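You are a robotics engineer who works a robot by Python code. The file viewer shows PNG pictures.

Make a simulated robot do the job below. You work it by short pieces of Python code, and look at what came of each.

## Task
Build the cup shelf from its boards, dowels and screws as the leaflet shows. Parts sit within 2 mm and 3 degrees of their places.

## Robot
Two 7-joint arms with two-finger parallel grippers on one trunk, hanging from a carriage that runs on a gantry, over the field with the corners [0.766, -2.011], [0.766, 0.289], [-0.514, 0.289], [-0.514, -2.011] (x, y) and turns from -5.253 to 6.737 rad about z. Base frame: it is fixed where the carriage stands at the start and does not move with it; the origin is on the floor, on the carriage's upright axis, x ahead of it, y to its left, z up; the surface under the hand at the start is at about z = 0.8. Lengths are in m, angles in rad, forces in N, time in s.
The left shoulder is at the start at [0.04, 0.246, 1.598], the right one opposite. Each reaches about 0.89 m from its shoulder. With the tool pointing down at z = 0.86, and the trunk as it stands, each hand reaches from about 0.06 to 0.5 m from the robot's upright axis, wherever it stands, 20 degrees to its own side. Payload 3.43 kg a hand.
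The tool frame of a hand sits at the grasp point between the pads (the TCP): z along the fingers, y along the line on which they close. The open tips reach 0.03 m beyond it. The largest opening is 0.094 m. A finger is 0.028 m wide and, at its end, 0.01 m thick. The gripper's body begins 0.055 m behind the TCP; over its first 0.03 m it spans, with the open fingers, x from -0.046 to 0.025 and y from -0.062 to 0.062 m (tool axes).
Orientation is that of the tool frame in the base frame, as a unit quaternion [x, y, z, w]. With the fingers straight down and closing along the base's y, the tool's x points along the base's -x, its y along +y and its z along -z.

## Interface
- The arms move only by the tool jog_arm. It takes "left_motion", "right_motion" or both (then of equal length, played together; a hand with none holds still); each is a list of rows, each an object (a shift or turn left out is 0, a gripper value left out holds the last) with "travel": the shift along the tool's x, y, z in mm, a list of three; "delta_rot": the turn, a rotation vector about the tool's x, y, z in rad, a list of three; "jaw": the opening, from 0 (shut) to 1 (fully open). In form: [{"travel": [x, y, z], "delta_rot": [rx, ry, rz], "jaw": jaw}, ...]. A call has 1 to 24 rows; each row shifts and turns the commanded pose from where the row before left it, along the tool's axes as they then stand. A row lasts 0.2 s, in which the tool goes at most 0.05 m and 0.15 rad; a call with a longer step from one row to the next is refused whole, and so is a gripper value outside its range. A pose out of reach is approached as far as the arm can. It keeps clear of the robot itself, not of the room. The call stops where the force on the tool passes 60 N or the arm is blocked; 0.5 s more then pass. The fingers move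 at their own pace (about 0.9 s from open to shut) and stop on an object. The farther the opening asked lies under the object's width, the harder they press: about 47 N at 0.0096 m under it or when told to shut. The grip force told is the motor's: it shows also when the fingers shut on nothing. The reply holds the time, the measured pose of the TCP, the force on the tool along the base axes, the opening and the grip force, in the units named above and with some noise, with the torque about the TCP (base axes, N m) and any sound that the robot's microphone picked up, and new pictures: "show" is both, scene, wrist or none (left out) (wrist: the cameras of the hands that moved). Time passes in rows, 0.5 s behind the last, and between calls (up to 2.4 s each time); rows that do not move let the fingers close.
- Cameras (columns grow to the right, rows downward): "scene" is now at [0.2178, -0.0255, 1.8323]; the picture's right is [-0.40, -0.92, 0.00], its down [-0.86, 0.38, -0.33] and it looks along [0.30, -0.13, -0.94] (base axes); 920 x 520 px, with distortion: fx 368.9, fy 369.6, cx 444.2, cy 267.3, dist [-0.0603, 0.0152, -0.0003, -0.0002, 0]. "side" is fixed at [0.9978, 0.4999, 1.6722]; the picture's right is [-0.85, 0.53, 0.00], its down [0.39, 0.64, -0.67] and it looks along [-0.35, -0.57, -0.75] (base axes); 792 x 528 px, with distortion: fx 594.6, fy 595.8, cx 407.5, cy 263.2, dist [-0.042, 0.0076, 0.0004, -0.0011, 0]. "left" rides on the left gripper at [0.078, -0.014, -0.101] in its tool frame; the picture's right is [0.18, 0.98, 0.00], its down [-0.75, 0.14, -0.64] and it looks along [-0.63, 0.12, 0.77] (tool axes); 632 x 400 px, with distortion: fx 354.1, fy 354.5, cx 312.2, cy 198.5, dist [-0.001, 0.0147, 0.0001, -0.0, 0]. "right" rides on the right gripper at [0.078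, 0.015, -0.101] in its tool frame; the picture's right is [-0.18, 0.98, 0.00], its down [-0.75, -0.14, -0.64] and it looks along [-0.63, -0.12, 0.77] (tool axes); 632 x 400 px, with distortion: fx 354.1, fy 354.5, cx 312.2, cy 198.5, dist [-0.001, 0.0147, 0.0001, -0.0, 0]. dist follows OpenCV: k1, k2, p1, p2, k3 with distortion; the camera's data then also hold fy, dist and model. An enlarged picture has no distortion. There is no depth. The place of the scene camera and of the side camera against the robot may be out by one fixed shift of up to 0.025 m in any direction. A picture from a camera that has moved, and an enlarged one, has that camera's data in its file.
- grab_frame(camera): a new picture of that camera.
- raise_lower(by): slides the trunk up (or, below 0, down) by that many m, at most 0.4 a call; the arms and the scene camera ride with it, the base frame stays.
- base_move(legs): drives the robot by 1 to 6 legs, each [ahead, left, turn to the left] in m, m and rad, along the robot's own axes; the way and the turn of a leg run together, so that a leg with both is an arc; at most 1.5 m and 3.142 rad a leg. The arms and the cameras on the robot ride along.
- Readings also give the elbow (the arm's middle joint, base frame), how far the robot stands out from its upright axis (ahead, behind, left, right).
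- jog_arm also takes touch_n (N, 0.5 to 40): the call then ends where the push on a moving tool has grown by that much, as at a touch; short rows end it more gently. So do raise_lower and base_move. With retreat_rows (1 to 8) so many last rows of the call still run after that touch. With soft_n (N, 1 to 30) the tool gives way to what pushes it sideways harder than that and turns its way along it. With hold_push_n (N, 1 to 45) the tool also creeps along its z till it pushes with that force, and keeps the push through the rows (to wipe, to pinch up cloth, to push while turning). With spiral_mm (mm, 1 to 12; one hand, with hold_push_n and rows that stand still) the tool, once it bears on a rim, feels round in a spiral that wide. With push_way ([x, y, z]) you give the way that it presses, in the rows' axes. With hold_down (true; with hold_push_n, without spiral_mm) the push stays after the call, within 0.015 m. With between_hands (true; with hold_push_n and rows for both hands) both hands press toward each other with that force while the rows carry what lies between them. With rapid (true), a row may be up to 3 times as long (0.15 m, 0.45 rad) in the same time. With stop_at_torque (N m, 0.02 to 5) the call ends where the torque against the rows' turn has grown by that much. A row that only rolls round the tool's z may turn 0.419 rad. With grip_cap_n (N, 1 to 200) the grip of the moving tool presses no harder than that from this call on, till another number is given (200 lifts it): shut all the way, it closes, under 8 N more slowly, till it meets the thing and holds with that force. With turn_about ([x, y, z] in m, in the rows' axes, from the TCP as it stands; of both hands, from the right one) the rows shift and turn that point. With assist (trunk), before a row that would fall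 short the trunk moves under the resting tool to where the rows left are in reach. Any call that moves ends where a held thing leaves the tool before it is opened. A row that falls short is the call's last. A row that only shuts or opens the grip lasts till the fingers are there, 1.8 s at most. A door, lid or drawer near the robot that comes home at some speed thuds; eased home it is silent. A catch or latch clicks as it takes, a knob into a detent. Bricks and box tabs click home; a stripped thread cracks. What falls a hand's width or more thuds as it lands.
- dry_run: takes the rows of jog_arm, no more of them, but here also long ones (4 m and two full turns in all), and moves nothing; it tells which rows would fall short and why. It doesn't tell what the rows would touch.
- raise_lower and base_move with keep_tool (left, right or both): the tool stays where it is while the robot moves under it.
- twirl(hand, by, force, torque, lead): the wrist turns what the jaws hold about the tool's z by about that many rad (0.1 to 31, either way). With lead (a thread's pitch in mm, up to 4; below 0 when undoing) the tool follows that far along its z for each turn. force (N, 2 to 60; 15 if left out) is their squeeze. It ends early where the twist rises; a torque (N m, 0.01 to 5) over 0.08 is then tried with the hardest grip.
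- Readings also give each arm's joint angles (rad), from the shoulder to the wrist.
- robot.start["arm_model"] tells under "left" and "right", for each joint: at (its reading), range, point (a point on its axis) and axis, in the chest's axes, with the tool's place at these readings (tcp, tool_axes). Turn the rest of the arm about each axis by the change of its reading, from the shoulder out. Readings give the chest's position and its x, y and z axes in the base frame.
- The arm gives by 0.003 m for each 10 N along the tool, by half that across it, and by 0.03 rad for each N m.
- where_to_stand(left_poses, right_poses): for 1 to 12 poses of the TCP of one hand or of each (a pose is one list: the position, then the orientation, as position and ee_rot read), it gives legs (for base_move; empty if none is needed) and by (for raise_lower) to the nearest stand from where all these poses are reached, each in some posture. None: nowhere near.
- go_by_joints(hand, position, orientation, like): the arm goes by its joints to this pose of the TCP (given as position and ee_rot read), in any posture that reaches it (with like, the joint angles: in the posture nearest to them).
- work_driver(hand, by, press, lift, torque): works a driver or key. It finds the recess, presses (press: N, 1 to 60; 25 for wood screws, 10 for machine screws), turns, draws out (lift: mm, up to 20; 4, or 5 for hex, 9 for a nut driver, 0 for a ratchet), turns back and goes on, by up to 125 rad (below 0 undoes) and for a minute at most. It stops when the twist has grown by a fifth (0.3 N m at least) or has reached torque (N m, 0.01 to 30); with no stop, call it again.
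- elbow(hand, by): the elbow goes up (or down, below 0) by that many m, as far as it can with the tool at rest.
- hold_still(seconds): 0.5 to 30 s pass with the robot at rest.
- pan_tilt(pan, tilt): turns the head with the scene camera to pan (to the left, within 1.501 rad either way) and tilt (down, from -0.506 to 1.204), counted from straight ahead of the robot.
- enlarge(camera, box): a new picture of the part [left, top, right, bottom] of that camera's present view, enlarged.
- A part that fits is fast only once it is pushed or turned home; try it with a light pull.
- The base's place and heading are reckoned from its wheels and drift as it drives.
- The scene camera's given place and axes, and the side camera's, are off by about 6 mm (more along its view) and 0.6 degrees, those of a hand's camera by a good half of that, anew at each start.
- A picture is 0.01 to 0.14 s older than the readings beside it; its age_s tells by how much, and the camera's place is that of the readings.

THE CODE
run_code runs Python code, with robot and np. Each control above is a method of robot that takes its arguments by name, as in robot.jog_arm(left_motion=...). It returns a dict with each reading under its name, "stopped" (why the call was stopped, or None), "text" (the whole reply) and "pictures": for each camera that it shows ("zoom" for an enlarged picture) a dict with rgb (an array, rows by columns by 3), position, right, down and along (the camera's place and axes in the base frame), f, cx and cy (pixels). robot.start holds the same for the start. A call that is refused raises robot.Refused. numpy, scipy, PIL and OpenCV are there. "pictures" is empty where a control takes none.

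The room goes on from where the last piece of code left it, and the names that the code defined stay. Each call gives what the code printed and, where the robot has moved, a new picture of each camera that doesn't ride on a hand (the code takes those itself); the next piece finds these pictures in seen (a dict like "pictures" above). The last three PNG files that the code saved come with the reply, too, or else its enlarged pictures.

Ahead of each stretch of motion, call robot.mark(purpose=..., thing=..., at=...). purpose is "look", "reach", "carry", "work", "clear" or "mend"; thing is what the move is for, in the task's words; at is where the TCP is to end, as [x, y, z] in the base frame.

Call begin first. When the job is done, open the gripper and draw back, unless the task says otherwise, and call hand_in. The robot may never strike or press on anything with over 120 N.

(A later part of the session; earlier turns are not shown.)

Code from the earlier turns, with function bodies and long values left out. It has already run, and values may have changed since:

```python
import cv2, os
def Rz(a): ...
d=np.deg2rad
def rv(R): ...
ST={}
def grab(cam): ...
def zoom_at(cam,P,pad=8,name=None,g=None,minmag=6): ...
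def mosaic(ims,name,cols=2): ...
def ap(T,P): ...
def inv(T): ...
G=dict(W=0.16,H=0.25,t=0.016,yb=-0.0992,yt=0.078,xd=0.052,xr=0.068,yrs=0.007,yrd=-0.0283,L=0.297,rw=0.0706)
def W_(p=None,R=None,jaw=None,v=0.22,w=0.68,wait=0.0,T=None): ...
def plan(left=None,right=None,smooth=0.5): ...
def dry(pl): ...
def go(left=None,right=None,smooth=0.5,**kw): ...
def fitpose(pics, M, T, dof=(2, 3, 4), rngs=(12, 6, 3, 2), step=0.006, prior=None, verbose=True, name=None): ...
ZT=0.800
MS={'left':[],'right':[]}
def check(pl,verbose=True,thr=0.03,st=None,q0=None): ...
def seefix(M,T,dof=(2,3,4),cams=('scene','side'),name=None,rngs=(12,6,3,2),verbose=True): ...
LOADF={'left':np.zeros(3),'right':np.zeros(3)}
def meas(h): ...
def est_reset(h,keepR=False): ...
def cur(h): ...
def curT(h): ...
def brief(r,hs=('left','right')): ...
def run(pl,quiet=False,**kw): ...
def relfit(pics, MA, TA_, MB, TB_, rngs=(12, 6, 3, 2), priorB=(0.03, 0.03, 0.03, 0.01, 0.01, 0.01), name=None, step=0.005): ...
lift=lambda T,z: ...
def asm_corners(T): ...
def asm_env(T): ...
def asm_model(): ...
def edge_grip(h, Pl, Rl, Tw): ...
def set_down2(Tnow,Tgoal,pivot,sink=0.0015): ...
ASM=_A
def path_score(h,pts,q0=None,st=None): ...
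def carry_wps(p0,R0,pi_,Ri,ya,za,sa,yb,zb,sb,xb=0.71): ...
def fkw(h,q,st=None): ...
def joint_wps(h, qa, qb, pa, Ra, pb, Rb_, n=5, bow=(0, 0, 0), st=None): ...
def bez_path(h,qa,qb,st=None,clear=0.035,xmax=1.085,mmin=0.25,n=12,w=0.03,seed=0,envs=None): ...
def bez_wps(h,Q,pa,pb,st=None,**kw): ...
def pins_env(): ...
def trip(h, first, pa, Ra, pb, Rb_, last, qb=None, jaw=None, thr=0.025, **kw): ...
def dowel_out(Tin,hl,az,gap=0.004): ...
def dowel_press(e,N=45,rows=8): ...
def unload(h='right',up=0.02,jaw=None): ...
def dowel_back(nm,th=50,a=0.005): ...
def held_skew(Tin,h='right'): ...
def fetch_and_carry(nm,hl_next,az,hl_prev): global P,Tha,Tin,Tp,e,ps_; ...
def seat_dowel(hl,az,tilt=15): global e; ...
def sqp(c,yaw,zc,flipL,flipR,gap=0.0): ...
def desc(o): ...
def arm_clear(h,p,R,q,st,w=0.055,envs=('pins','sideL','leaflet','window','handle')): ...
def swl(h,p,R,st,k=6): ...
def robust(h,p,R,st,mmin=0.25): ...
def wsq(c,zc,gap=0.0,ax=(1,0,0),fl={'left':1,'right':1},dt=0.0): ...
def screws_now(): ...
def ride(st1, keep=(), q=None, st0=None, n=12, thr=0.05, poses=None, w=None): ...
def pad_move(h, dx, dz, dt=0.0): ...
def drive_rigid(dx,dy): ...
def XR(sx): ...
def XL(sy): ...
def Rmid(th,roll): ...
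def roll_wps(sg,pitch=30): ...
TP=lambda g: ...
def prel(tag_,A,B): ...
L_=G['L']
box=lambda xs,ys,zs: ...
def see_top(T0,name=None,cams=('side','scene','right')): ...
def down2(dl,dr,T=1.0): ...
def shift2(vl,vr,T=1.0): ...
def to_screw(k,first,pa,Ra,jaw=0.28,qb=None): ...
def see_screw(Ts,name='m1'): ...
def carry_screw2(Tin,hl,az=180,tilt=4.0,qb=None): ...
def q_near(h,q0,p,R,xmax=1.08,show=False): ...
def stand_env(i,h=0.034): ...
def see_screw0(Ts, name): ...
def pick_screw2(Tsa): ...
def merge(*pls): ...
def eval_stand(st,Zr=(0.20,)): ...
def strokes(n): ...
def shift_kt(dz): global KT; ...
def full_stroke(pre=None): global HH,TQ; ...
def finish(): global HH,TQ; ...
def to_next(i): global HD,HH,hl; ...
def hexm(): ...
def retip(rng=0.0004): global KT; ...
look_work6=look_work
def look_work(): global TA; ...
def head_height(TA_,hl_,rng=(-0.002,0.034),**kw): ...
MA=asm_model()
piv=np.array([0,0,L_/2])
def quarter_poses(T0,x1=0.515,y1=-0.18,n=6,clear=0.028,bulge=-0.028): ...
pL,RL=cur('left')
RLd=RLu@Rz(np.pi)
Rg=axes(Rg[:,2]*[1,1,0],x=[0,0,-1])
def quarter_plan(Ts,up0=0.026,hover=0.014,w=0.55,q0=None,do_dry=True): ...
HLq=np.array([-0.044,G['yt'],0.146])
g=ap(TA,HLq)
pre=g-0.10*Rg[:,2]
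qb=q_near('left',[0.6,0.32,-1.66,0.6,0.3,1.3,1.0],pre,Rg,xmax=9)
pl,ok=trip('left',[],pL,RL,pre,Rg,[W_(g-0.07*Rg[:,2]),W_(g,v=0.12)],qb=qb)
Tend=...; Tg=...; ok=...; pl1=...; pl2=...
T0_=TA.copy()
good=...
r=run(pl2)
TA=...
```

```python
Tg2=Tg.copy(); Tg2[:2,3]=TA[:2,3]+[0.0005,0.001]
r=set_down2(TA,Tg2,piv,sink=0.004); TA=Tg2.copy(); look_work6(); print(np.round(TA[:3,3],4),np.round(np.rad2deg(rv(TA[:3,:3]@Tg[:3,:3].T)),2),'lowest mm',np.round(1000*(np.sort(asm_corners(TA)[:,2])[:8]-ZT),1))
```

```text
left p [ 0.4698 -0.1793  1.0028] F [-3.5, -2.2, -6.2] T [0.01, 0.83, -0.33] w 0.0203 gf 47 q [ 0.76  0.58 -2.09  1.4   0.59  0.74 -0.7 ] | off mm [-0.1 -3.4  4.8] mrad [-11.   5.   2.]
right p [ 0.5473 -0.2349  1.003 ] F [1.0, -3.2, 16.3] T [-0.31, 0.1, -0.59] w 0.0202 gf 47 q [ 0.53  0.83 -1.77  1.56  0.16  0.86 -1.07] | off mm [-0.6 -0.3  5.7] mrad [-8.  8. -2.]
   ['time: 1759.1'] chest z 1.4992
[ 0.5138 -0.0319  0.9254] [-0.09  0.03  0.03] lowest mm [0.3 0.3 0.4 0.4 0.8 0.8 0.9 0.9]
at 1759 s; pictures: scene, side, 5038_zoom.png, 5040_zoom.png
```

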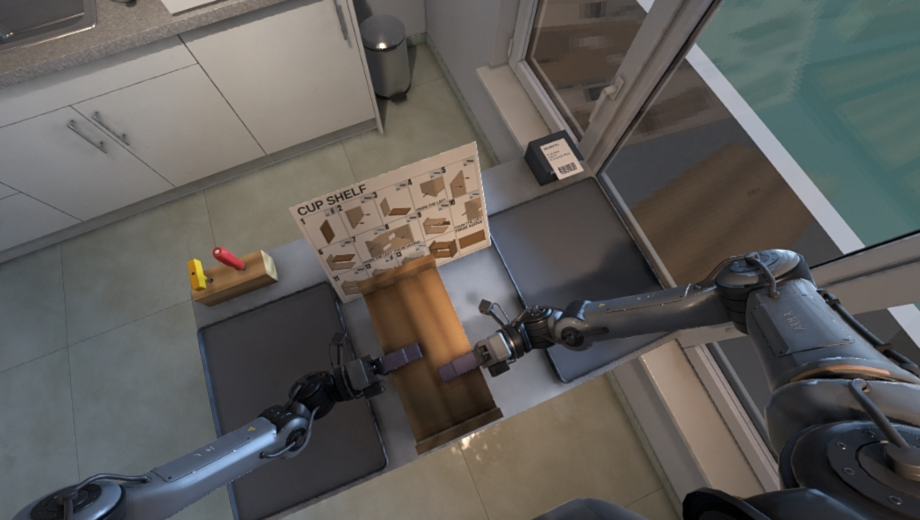

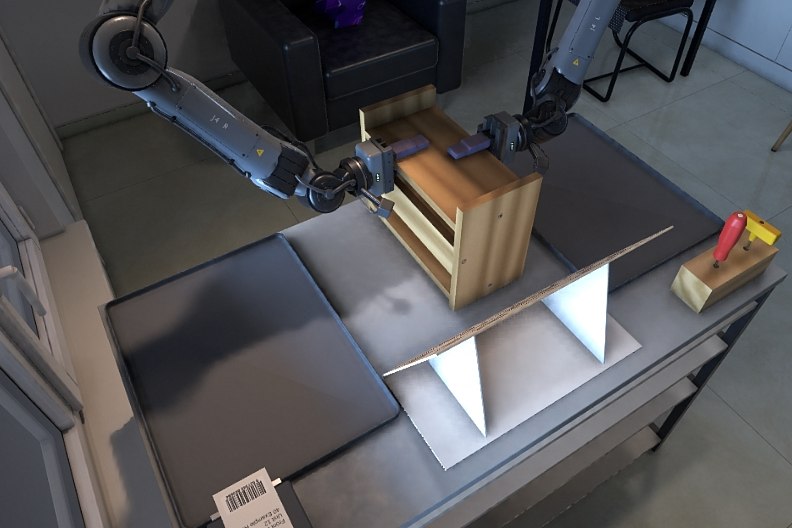

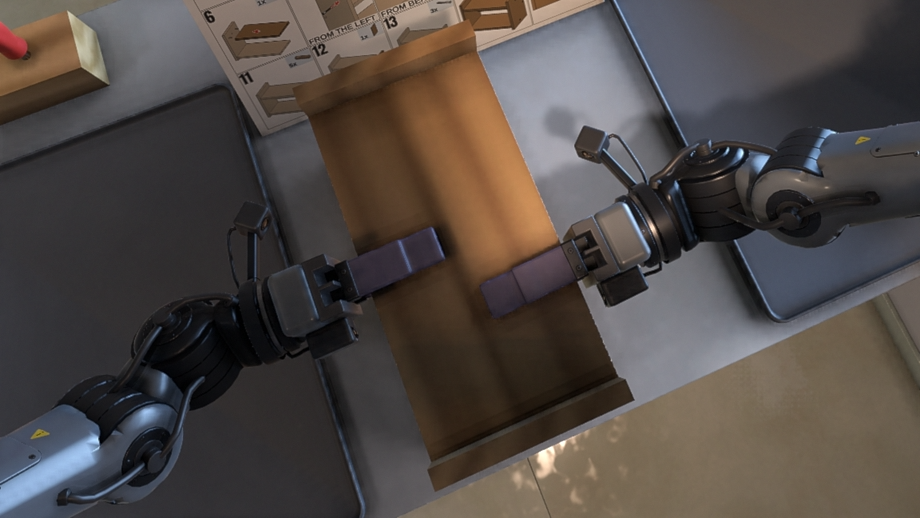

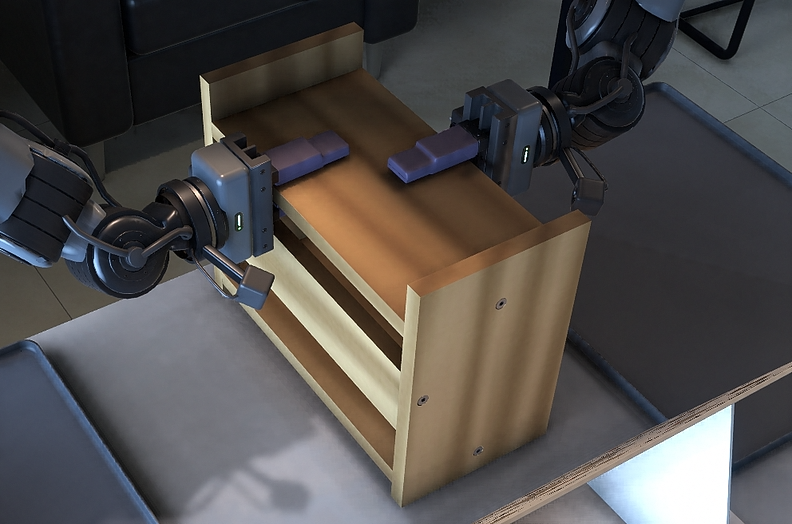

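```python
asm_env(TA)
pLc,RLc=cur('left'); pRc,RRc=cur('right')
robot.mark(purpose='clear',thing='cup shelf',at=[float(v) for v in pRc+[0.16,0,0.08]])
r=go(left=[W_(pLc+[0,-0.001,0.0],jaw=0.5,T=0.4),W_(wait=0.4)],right=[W_(pRc+[0,0,0.005],jaw=0.5,T=0.4),W_(wait=0.4)],smooth=0.1)
for h in MS: est_reset(h)
for h in MS: print(h,np.round(ap(inv(TA),meas(h)[0]),4))
pLc,RLc=cur('left'); pRc,RRc=cur('right')
plF=plan(left=[W_(pLc-0.085*RLc[:,2],v=0.16),W_(pLc+[-0.16,0,0.06],jaw=0.6)],right=[W_(pRc-0.09*RRc[:,2],v=0.16),W_(pRc+[0.16,0.02,0.05],Rz(d(10))@RRc,jaw=0.6)],smooth=0.3); rep=check(plF,thr=0.035); r=dry(plF)
```

```text
left p [ 0.4704 -0.1787  1.0001] F [0.0, 0.6, 0.5] T [0.0, 0.01, -0.03] w 0.0472 gf 0 q [ 0.75  0.57 -2.08  1.38  0.6   0.75 -0.71] | off mm [ 0.5 -1.7  2.2] mrad [ 3. -3.  1.]
right p [ 0.5495 -0.2351  1.0037] F [-0.1, 0.7, -0.2] T [0.01, -0.02, 0.02] w 0.0472 gf 0 q [ 0.55  0.83 -1.78  1.57  0.14  0.84 -1.08] | off mm [ 1.6 -0.5  1.4] mrad [  1. -12.   4.]
   ['time: 1761.2'] chest z 1.5008
left [-0.0435  0.0745  0.1469]
right [0.0355 0.0781 0.2034]
left 7 rows, margin 0.45 (j3@5), short 0.000, q [ 0.87  0.98 -2.11  1.58  0.54  0.98 -0.72] elbow [-0.04 -0.3   1.35]
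right 7 rows, margin 0.66 (j3@6), short 0.000, q [ 0.82  1.09 -1.91  1.53 -0.14  1.24 -1.2 ] elbow [ 1.01 -0.32  1.37]
  near: ['left fing-shB 12mm@2', 'right fing-rail 13mm@0', 'right fing-shB 14mm@2', 'right body-shB 19mm@0', 'right body-rail 24mm@0', 'left body-shB 28mm@0']
dry: every row is in reach
at 1761 s; pictures: scene, side
```

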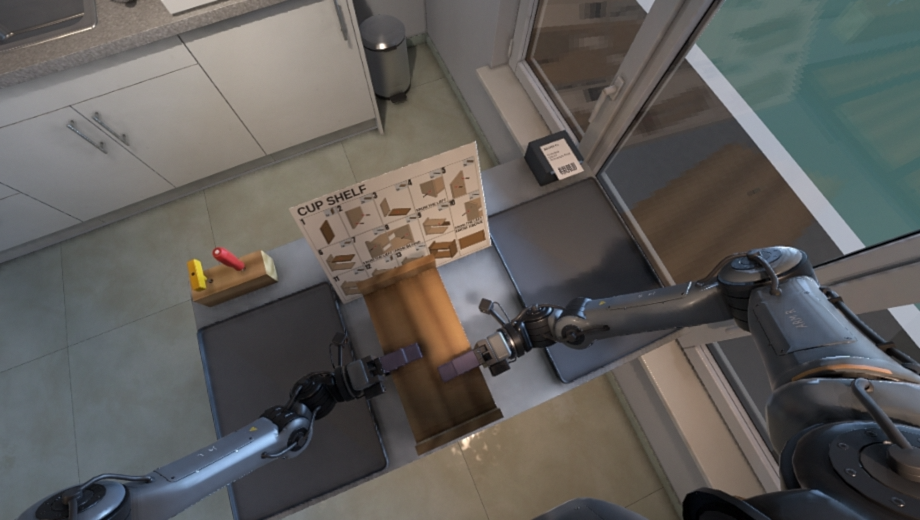

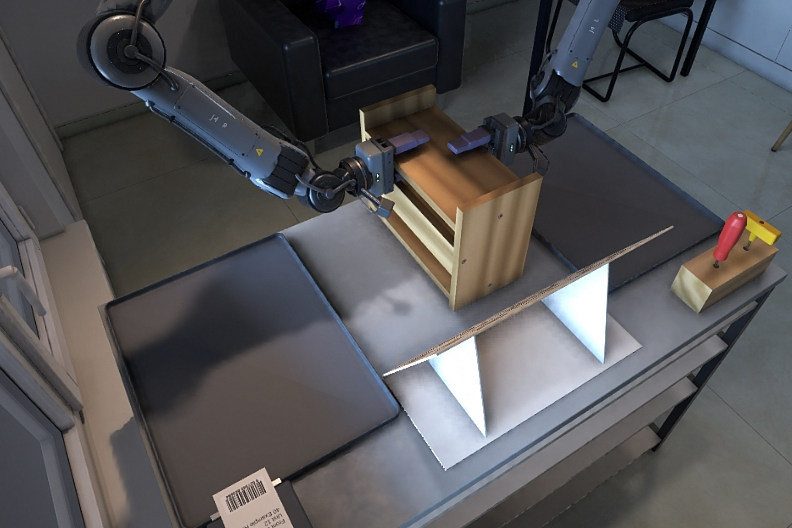

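```python
plF=plan(left=[W_(pLc-0.085*RLc[:,2],v=0.16),W_(pLc+[-0.19,0.01,0.06],Rz(d(-8))@RLc,jaw=0.6)],right=[W_(pRc-0.09*RRc[:,2],v=0.16),W_(pRc+[0.19,0.03,0.05],Rz(d(10))@RRc,jaw=0.6)],smooth=0.3); rep=check(plF,thr=0.035); r=dry(plF)
if 'every row' in r['text'] and all(v[0]>0.008 for v in rep.values()):
    robot.mark(purpose='clear',thing='cup shelf',at=[float(v) for v in plF['right'][-1][0]]); r=run(plF); print(ST['right_elbow'])
    look_work6(); print(np.round(TA[:3,3],4),np.round(np.rad2deg(rv(TA[:3,:3]@Tg[:3,:3].T)),2))
    zs=zoom_at('side',asm_corners(TA),6); zc=zoom_at('scene',asm_corners(TA),6); gl=grab('left'); gr=grab('right')
    mosaic([zs,zc,np.clip(gl['rgb']*1.3,0,255).astype(np.uint8),np.clip(gr['rgb']*1.3,0,255).astype(np.uint8)],'fin320')
```

```text
left 7 rows, margin 0.42 (j3@6), short 0.000, q [ 0.93  0.96 -2.14  1.47  0.5   1.16 -0.69] elbow [-0.03 -0.29  1.36]
right 7 rows, margin 0.63 (j3@6), short 0.000, q [ 0.85  1.1  -1.94  1.46 -0.14  1.32 -1.21] elbow [ 1.01 -0.32  1.37]
  near: ['left fing-shB 11mm@1', 'right fing-rail 13mm@0', 'right fing-shB 14mm@2', 'right body-shB 21mm@0', 'right body-rail 26mm@0', 'left body-shB 30mm@0']
dry: every row is in reach
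left p [ 0.2815 -0.1686  1.0588] F [0.6, 0.3, 0.1] T [0.01, -0.03, 0.0] w 0.0564 gf 0 q [ 0.95  0.95 -2.17  1.47  0.52  1.16 -0.67] | off mm [ 1.1  0.1 -1.4] mrad [-2.  4. -2.]
right p [ 0.7407 -0.2036  1.0524] F [-0.4, 0.1, -1.4] T [0.01, -0.02, 0.02] w 0.0563 gf 0 q [ 0.86  1.1  -1.96  1.46 -0.1   1.32 -1.17] | off mm [ 1.2  1.5 -1.3] mrad [-6.  0.  2.]
   ['time: 1763.0'] chest z 1.5008
[1.0123, -0.3132, 1.3739]
[ 0.5138 -0.0319  0.9253] [-0.09  0.02  0.03]
at 1763 s; pictures: scene, side, fin320.png
```

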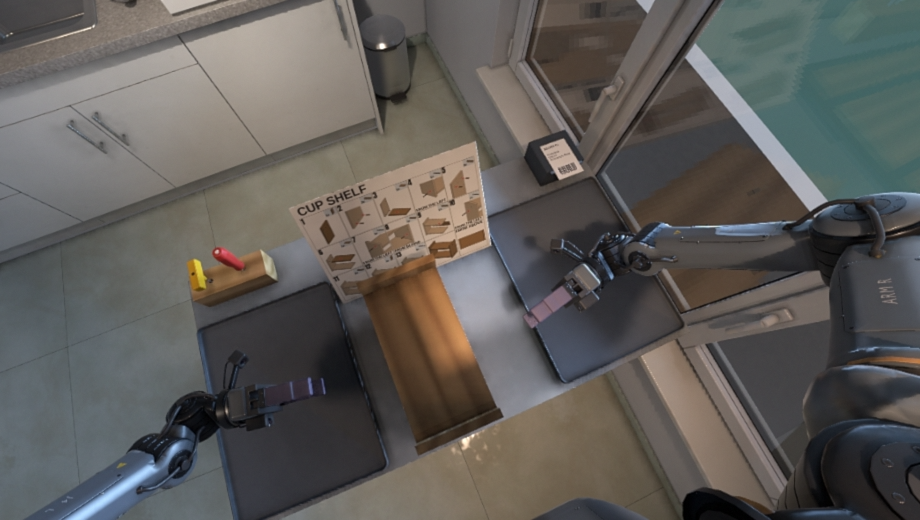

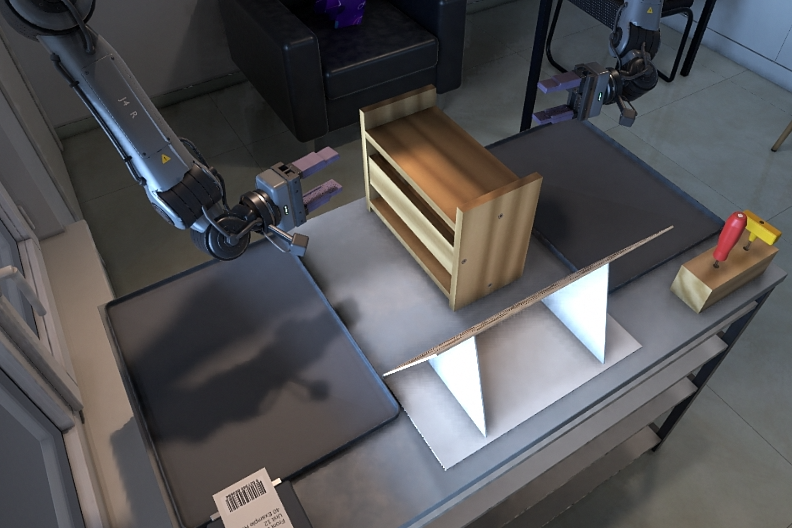

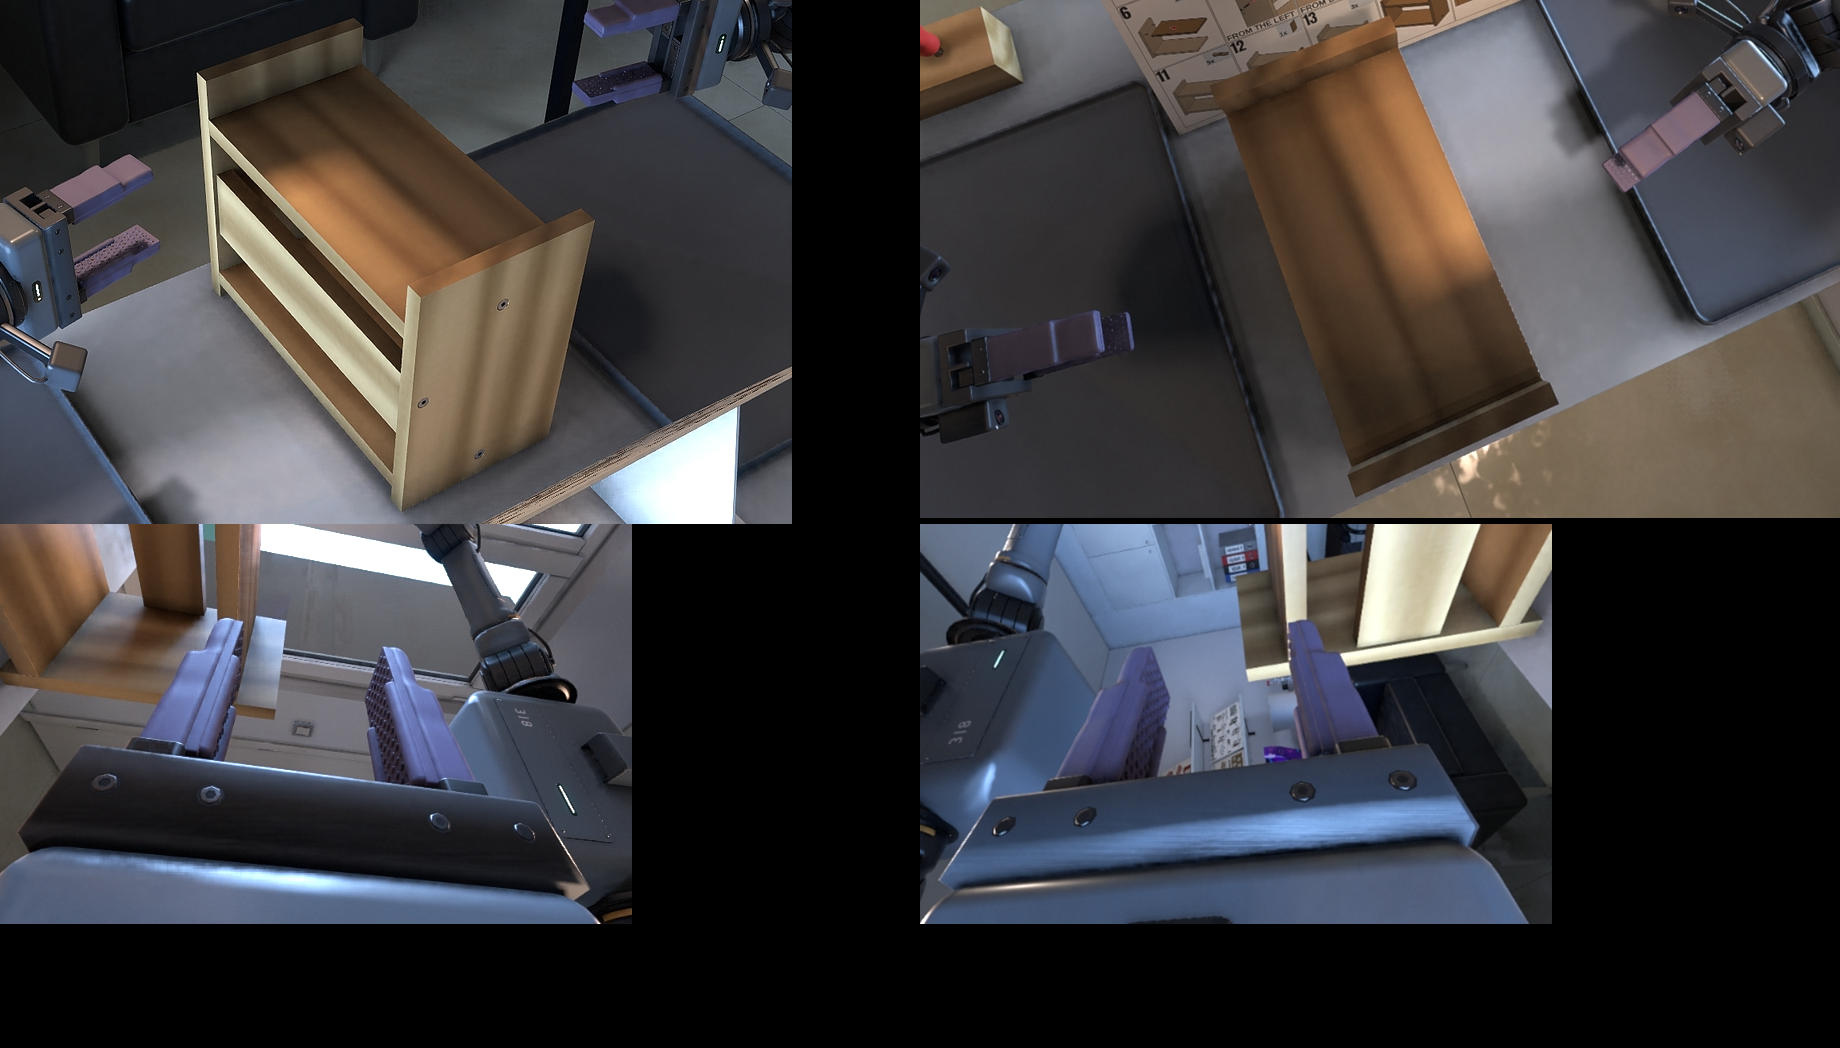

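```python
ASM0=dict(ASM); PP=[zs,zc,zoom_at('side',box((0.0,0.08),(-0.125,0.125),(L_-0.08,L_+0.016)),5),zoom_at('side',box((-0.08,0.08),(-0.125,0.125),(-0.016,0.06)),5),gl,gr]
for k in ASM0:
    ASM.clear(); ASM.update({a:b for a,b in ASM0.items() if a!=k}); Mo=asm_model(); ASM.clear(); ASM.update(ASM0)
    M,X=ASM0[k]; To=fitpose(PP[:4],Mo,TA,dof=range(6),rngs=(3,2),verbose=False); Tm=relfit(PP,Mo,To,M,To@X,rngs=(4,3,2),priorB=(0.02,0.02,0.02,0.003,0.003,0.003))
    D=inv(To)@Tm; c=np.mean(M['boxes'][0],axis=0)
    print(k,'centre off mm',np.round(1000*(ap(D,c)-ap(X,c)),2),'deg',np.round(np.degrees(rv(D[:3,:3]@X[:3,:3].T)),2))
ims=[]
for cam,xs,zz in (('right',(0.06,0.08),L_),('left',(-0.08,-0.06),L_)):
    for y in (G['yb'],-0.011,G['yt']):
        P=box(xs if not(cam=='left' and y==-0.011) else (0.06,0.076),(y-0.02,y+0.02),(zz-0.01,zz+0.01)); ims.append(np.clip(zoom_at(cam,P,8)['rgb']*1.3,0,255).astype(np.uint8))
mosaic([cv2.resize(i,(600,380)) for i in ims],'joints321',3)
```

```text
side 615:0.11 257:0.11 | scene 216:0.11 68:0.10 | side 504:0.14 68:0.11 | side 446:0.13 269:0.13 | left 384:0.14 0:-1.00 | right 390:0.25 0:-1.00
sideL centre off mm [ 0.47  0.41 -1.36] deg [ 0.06 -0.04  0.  ]
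   side 760:0.13 114:0.05 | scene 276:0.18 0:-1.00 | side 519:0.15 46:0.05 | side 609:0.15 114:0.04 | left 277:0.19 47:0.17 | right 333:0.20 34:0.11
shA centre off mm [-0.76 -1.87 -0.  ] deg [-0.15  0.08  0.2 ]
   side 696:0.10 163:0.09 | scene 127:0.14 91:0.41 | side 386:0.20 149:0.08 | side 607:0.11 110:0.09 | left 282:0.15 66:0.45 | right 333:0.19 39:0.15
shB centre off mm [-0.21 -0.73 -0.  ] deg [0.   0.04 0.16]
   side 729:0.10 150:0.12 | scene 272:0.19 0:-1.00 | side 441:0.09 127:0.19 | side 554:0.10 148:0.17 | left 301:0.12 50:0.39 | right 292:0.16 87:0.18
rail centre off mm [-0.24  0.12 -0.  ] deg [-0.19  0.1   0.01]
   side 682:0.12 151:0.11 | scene 193:0.15 69:0.10 | side 381:0.17 135:0.08 | side 649:0.14 60:0.09 | left 179:0.40 100:0.11 | right 155:0.29 173:0.16
sideR centre off mm [ 0.2  -0.08  1.12] deg [0.11 0.09 0.02]
at 1763 s; pictures: joints321.png
```

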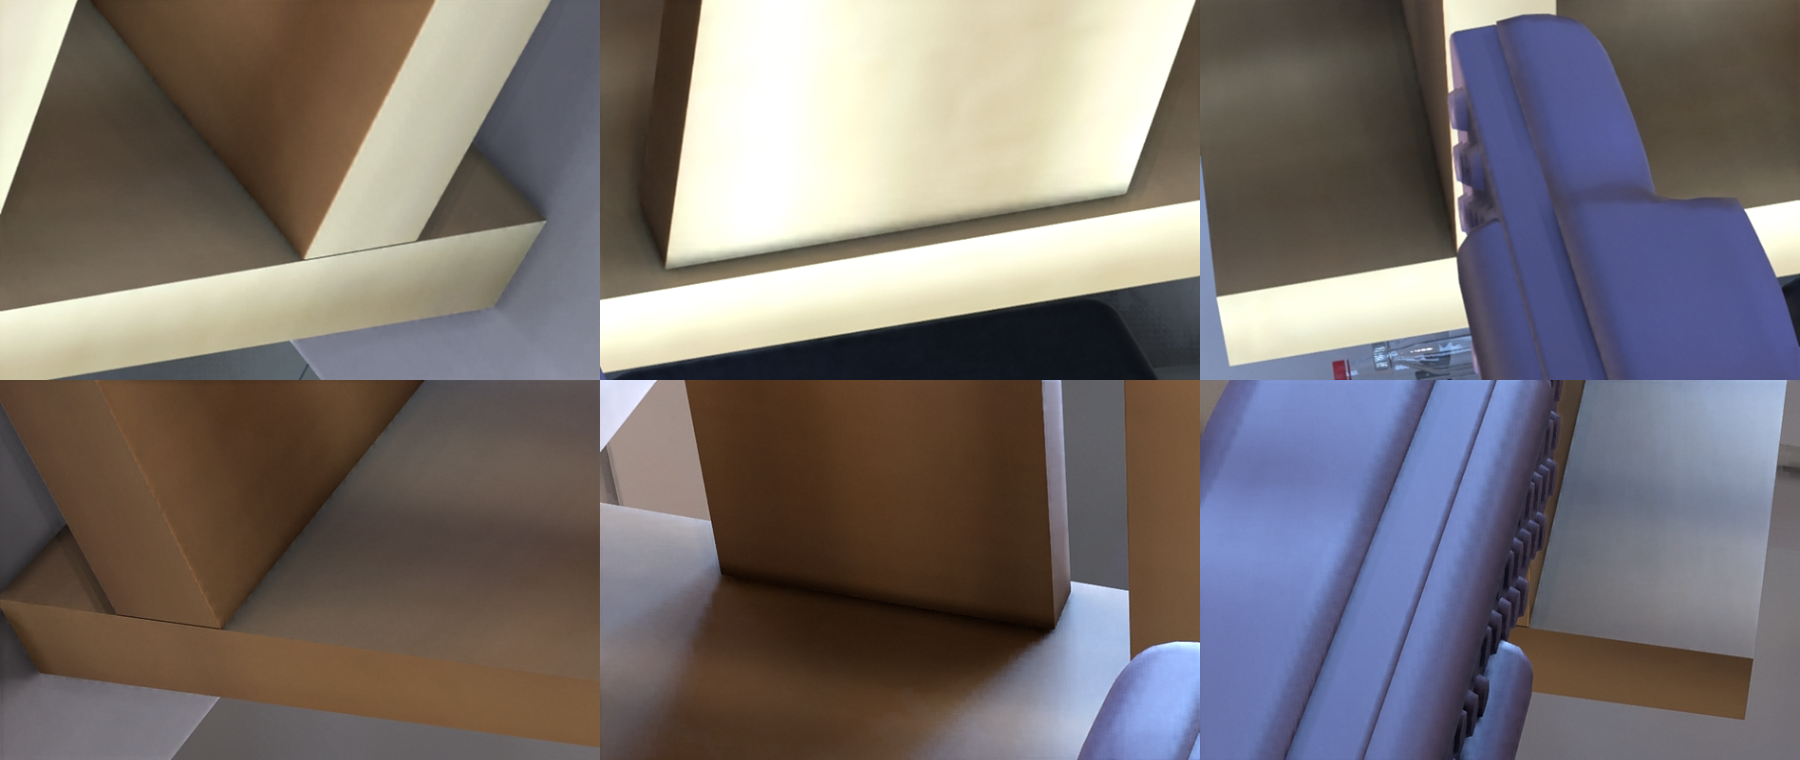

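```python
ims=[zoom_at('side',box((0.07,0.08),(y-0.03,y+0.03),(-0.016,0.02)),4)['rgb'] for y in (G['yb']+0.02,G['yt']-0.02)]
now=grab('side')['rgb']; st_=robot.start['pictures']['side']['rgb']
mosaic(ims+[st_,now],'cmp322',2)
```

```text
at 1763 s; pictures: cmp322.png
```

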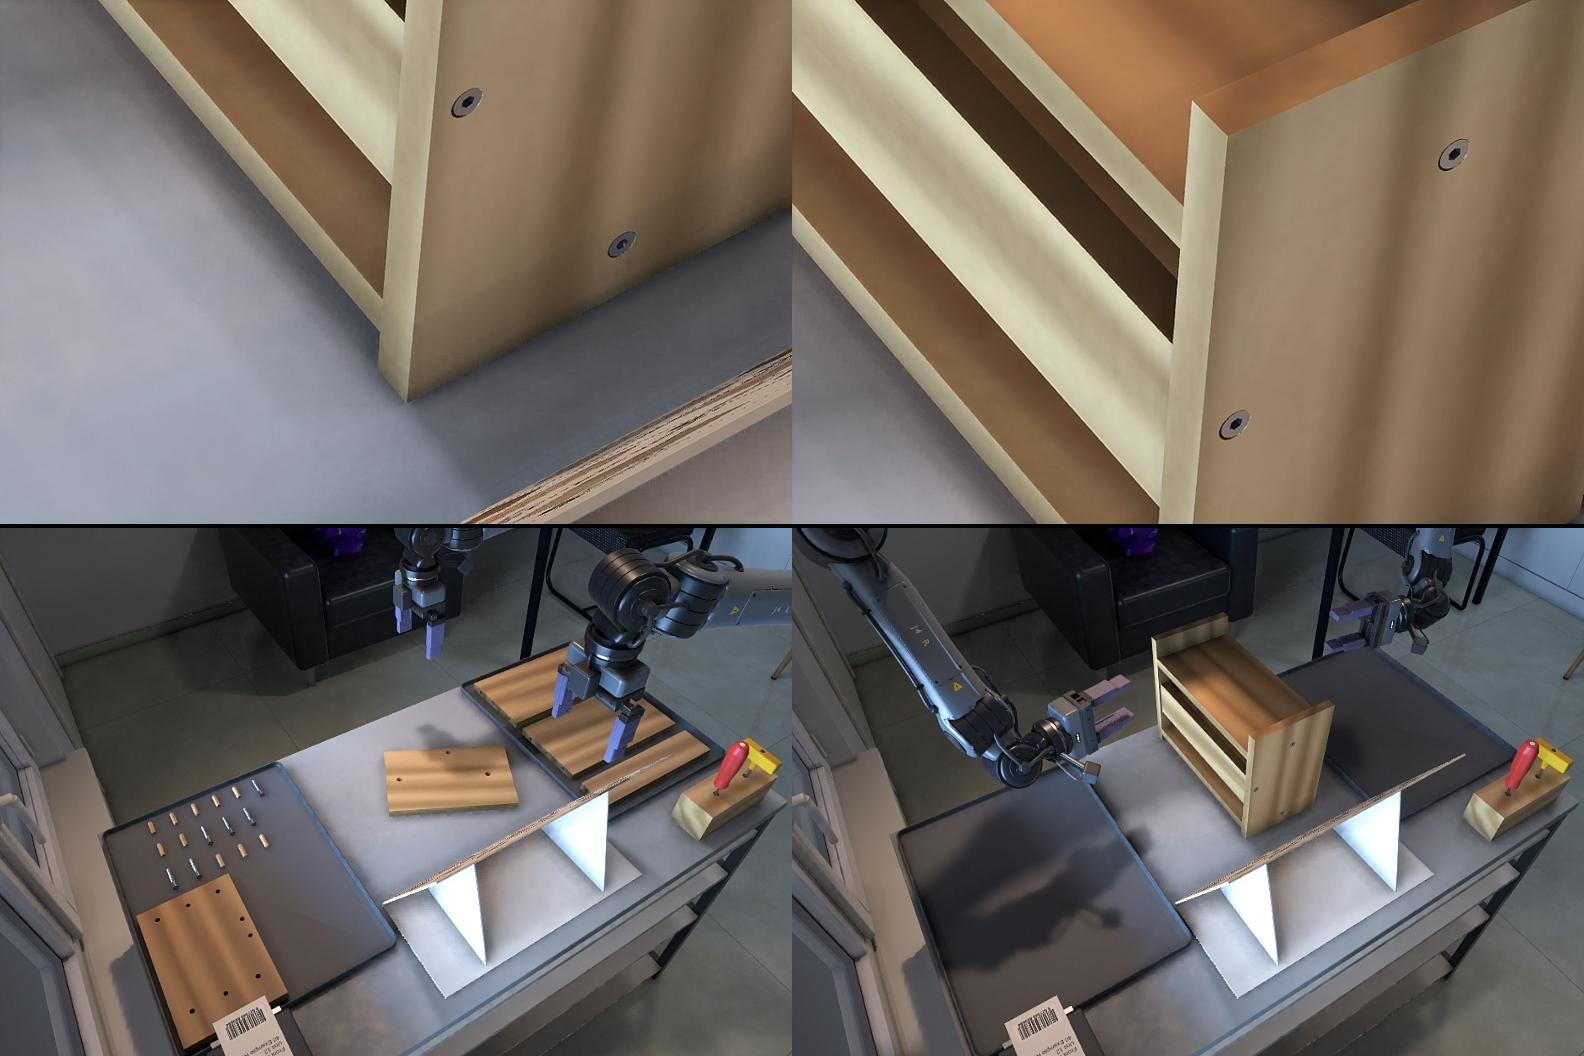

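Request:
hand_in()

```text
Handed in.
```

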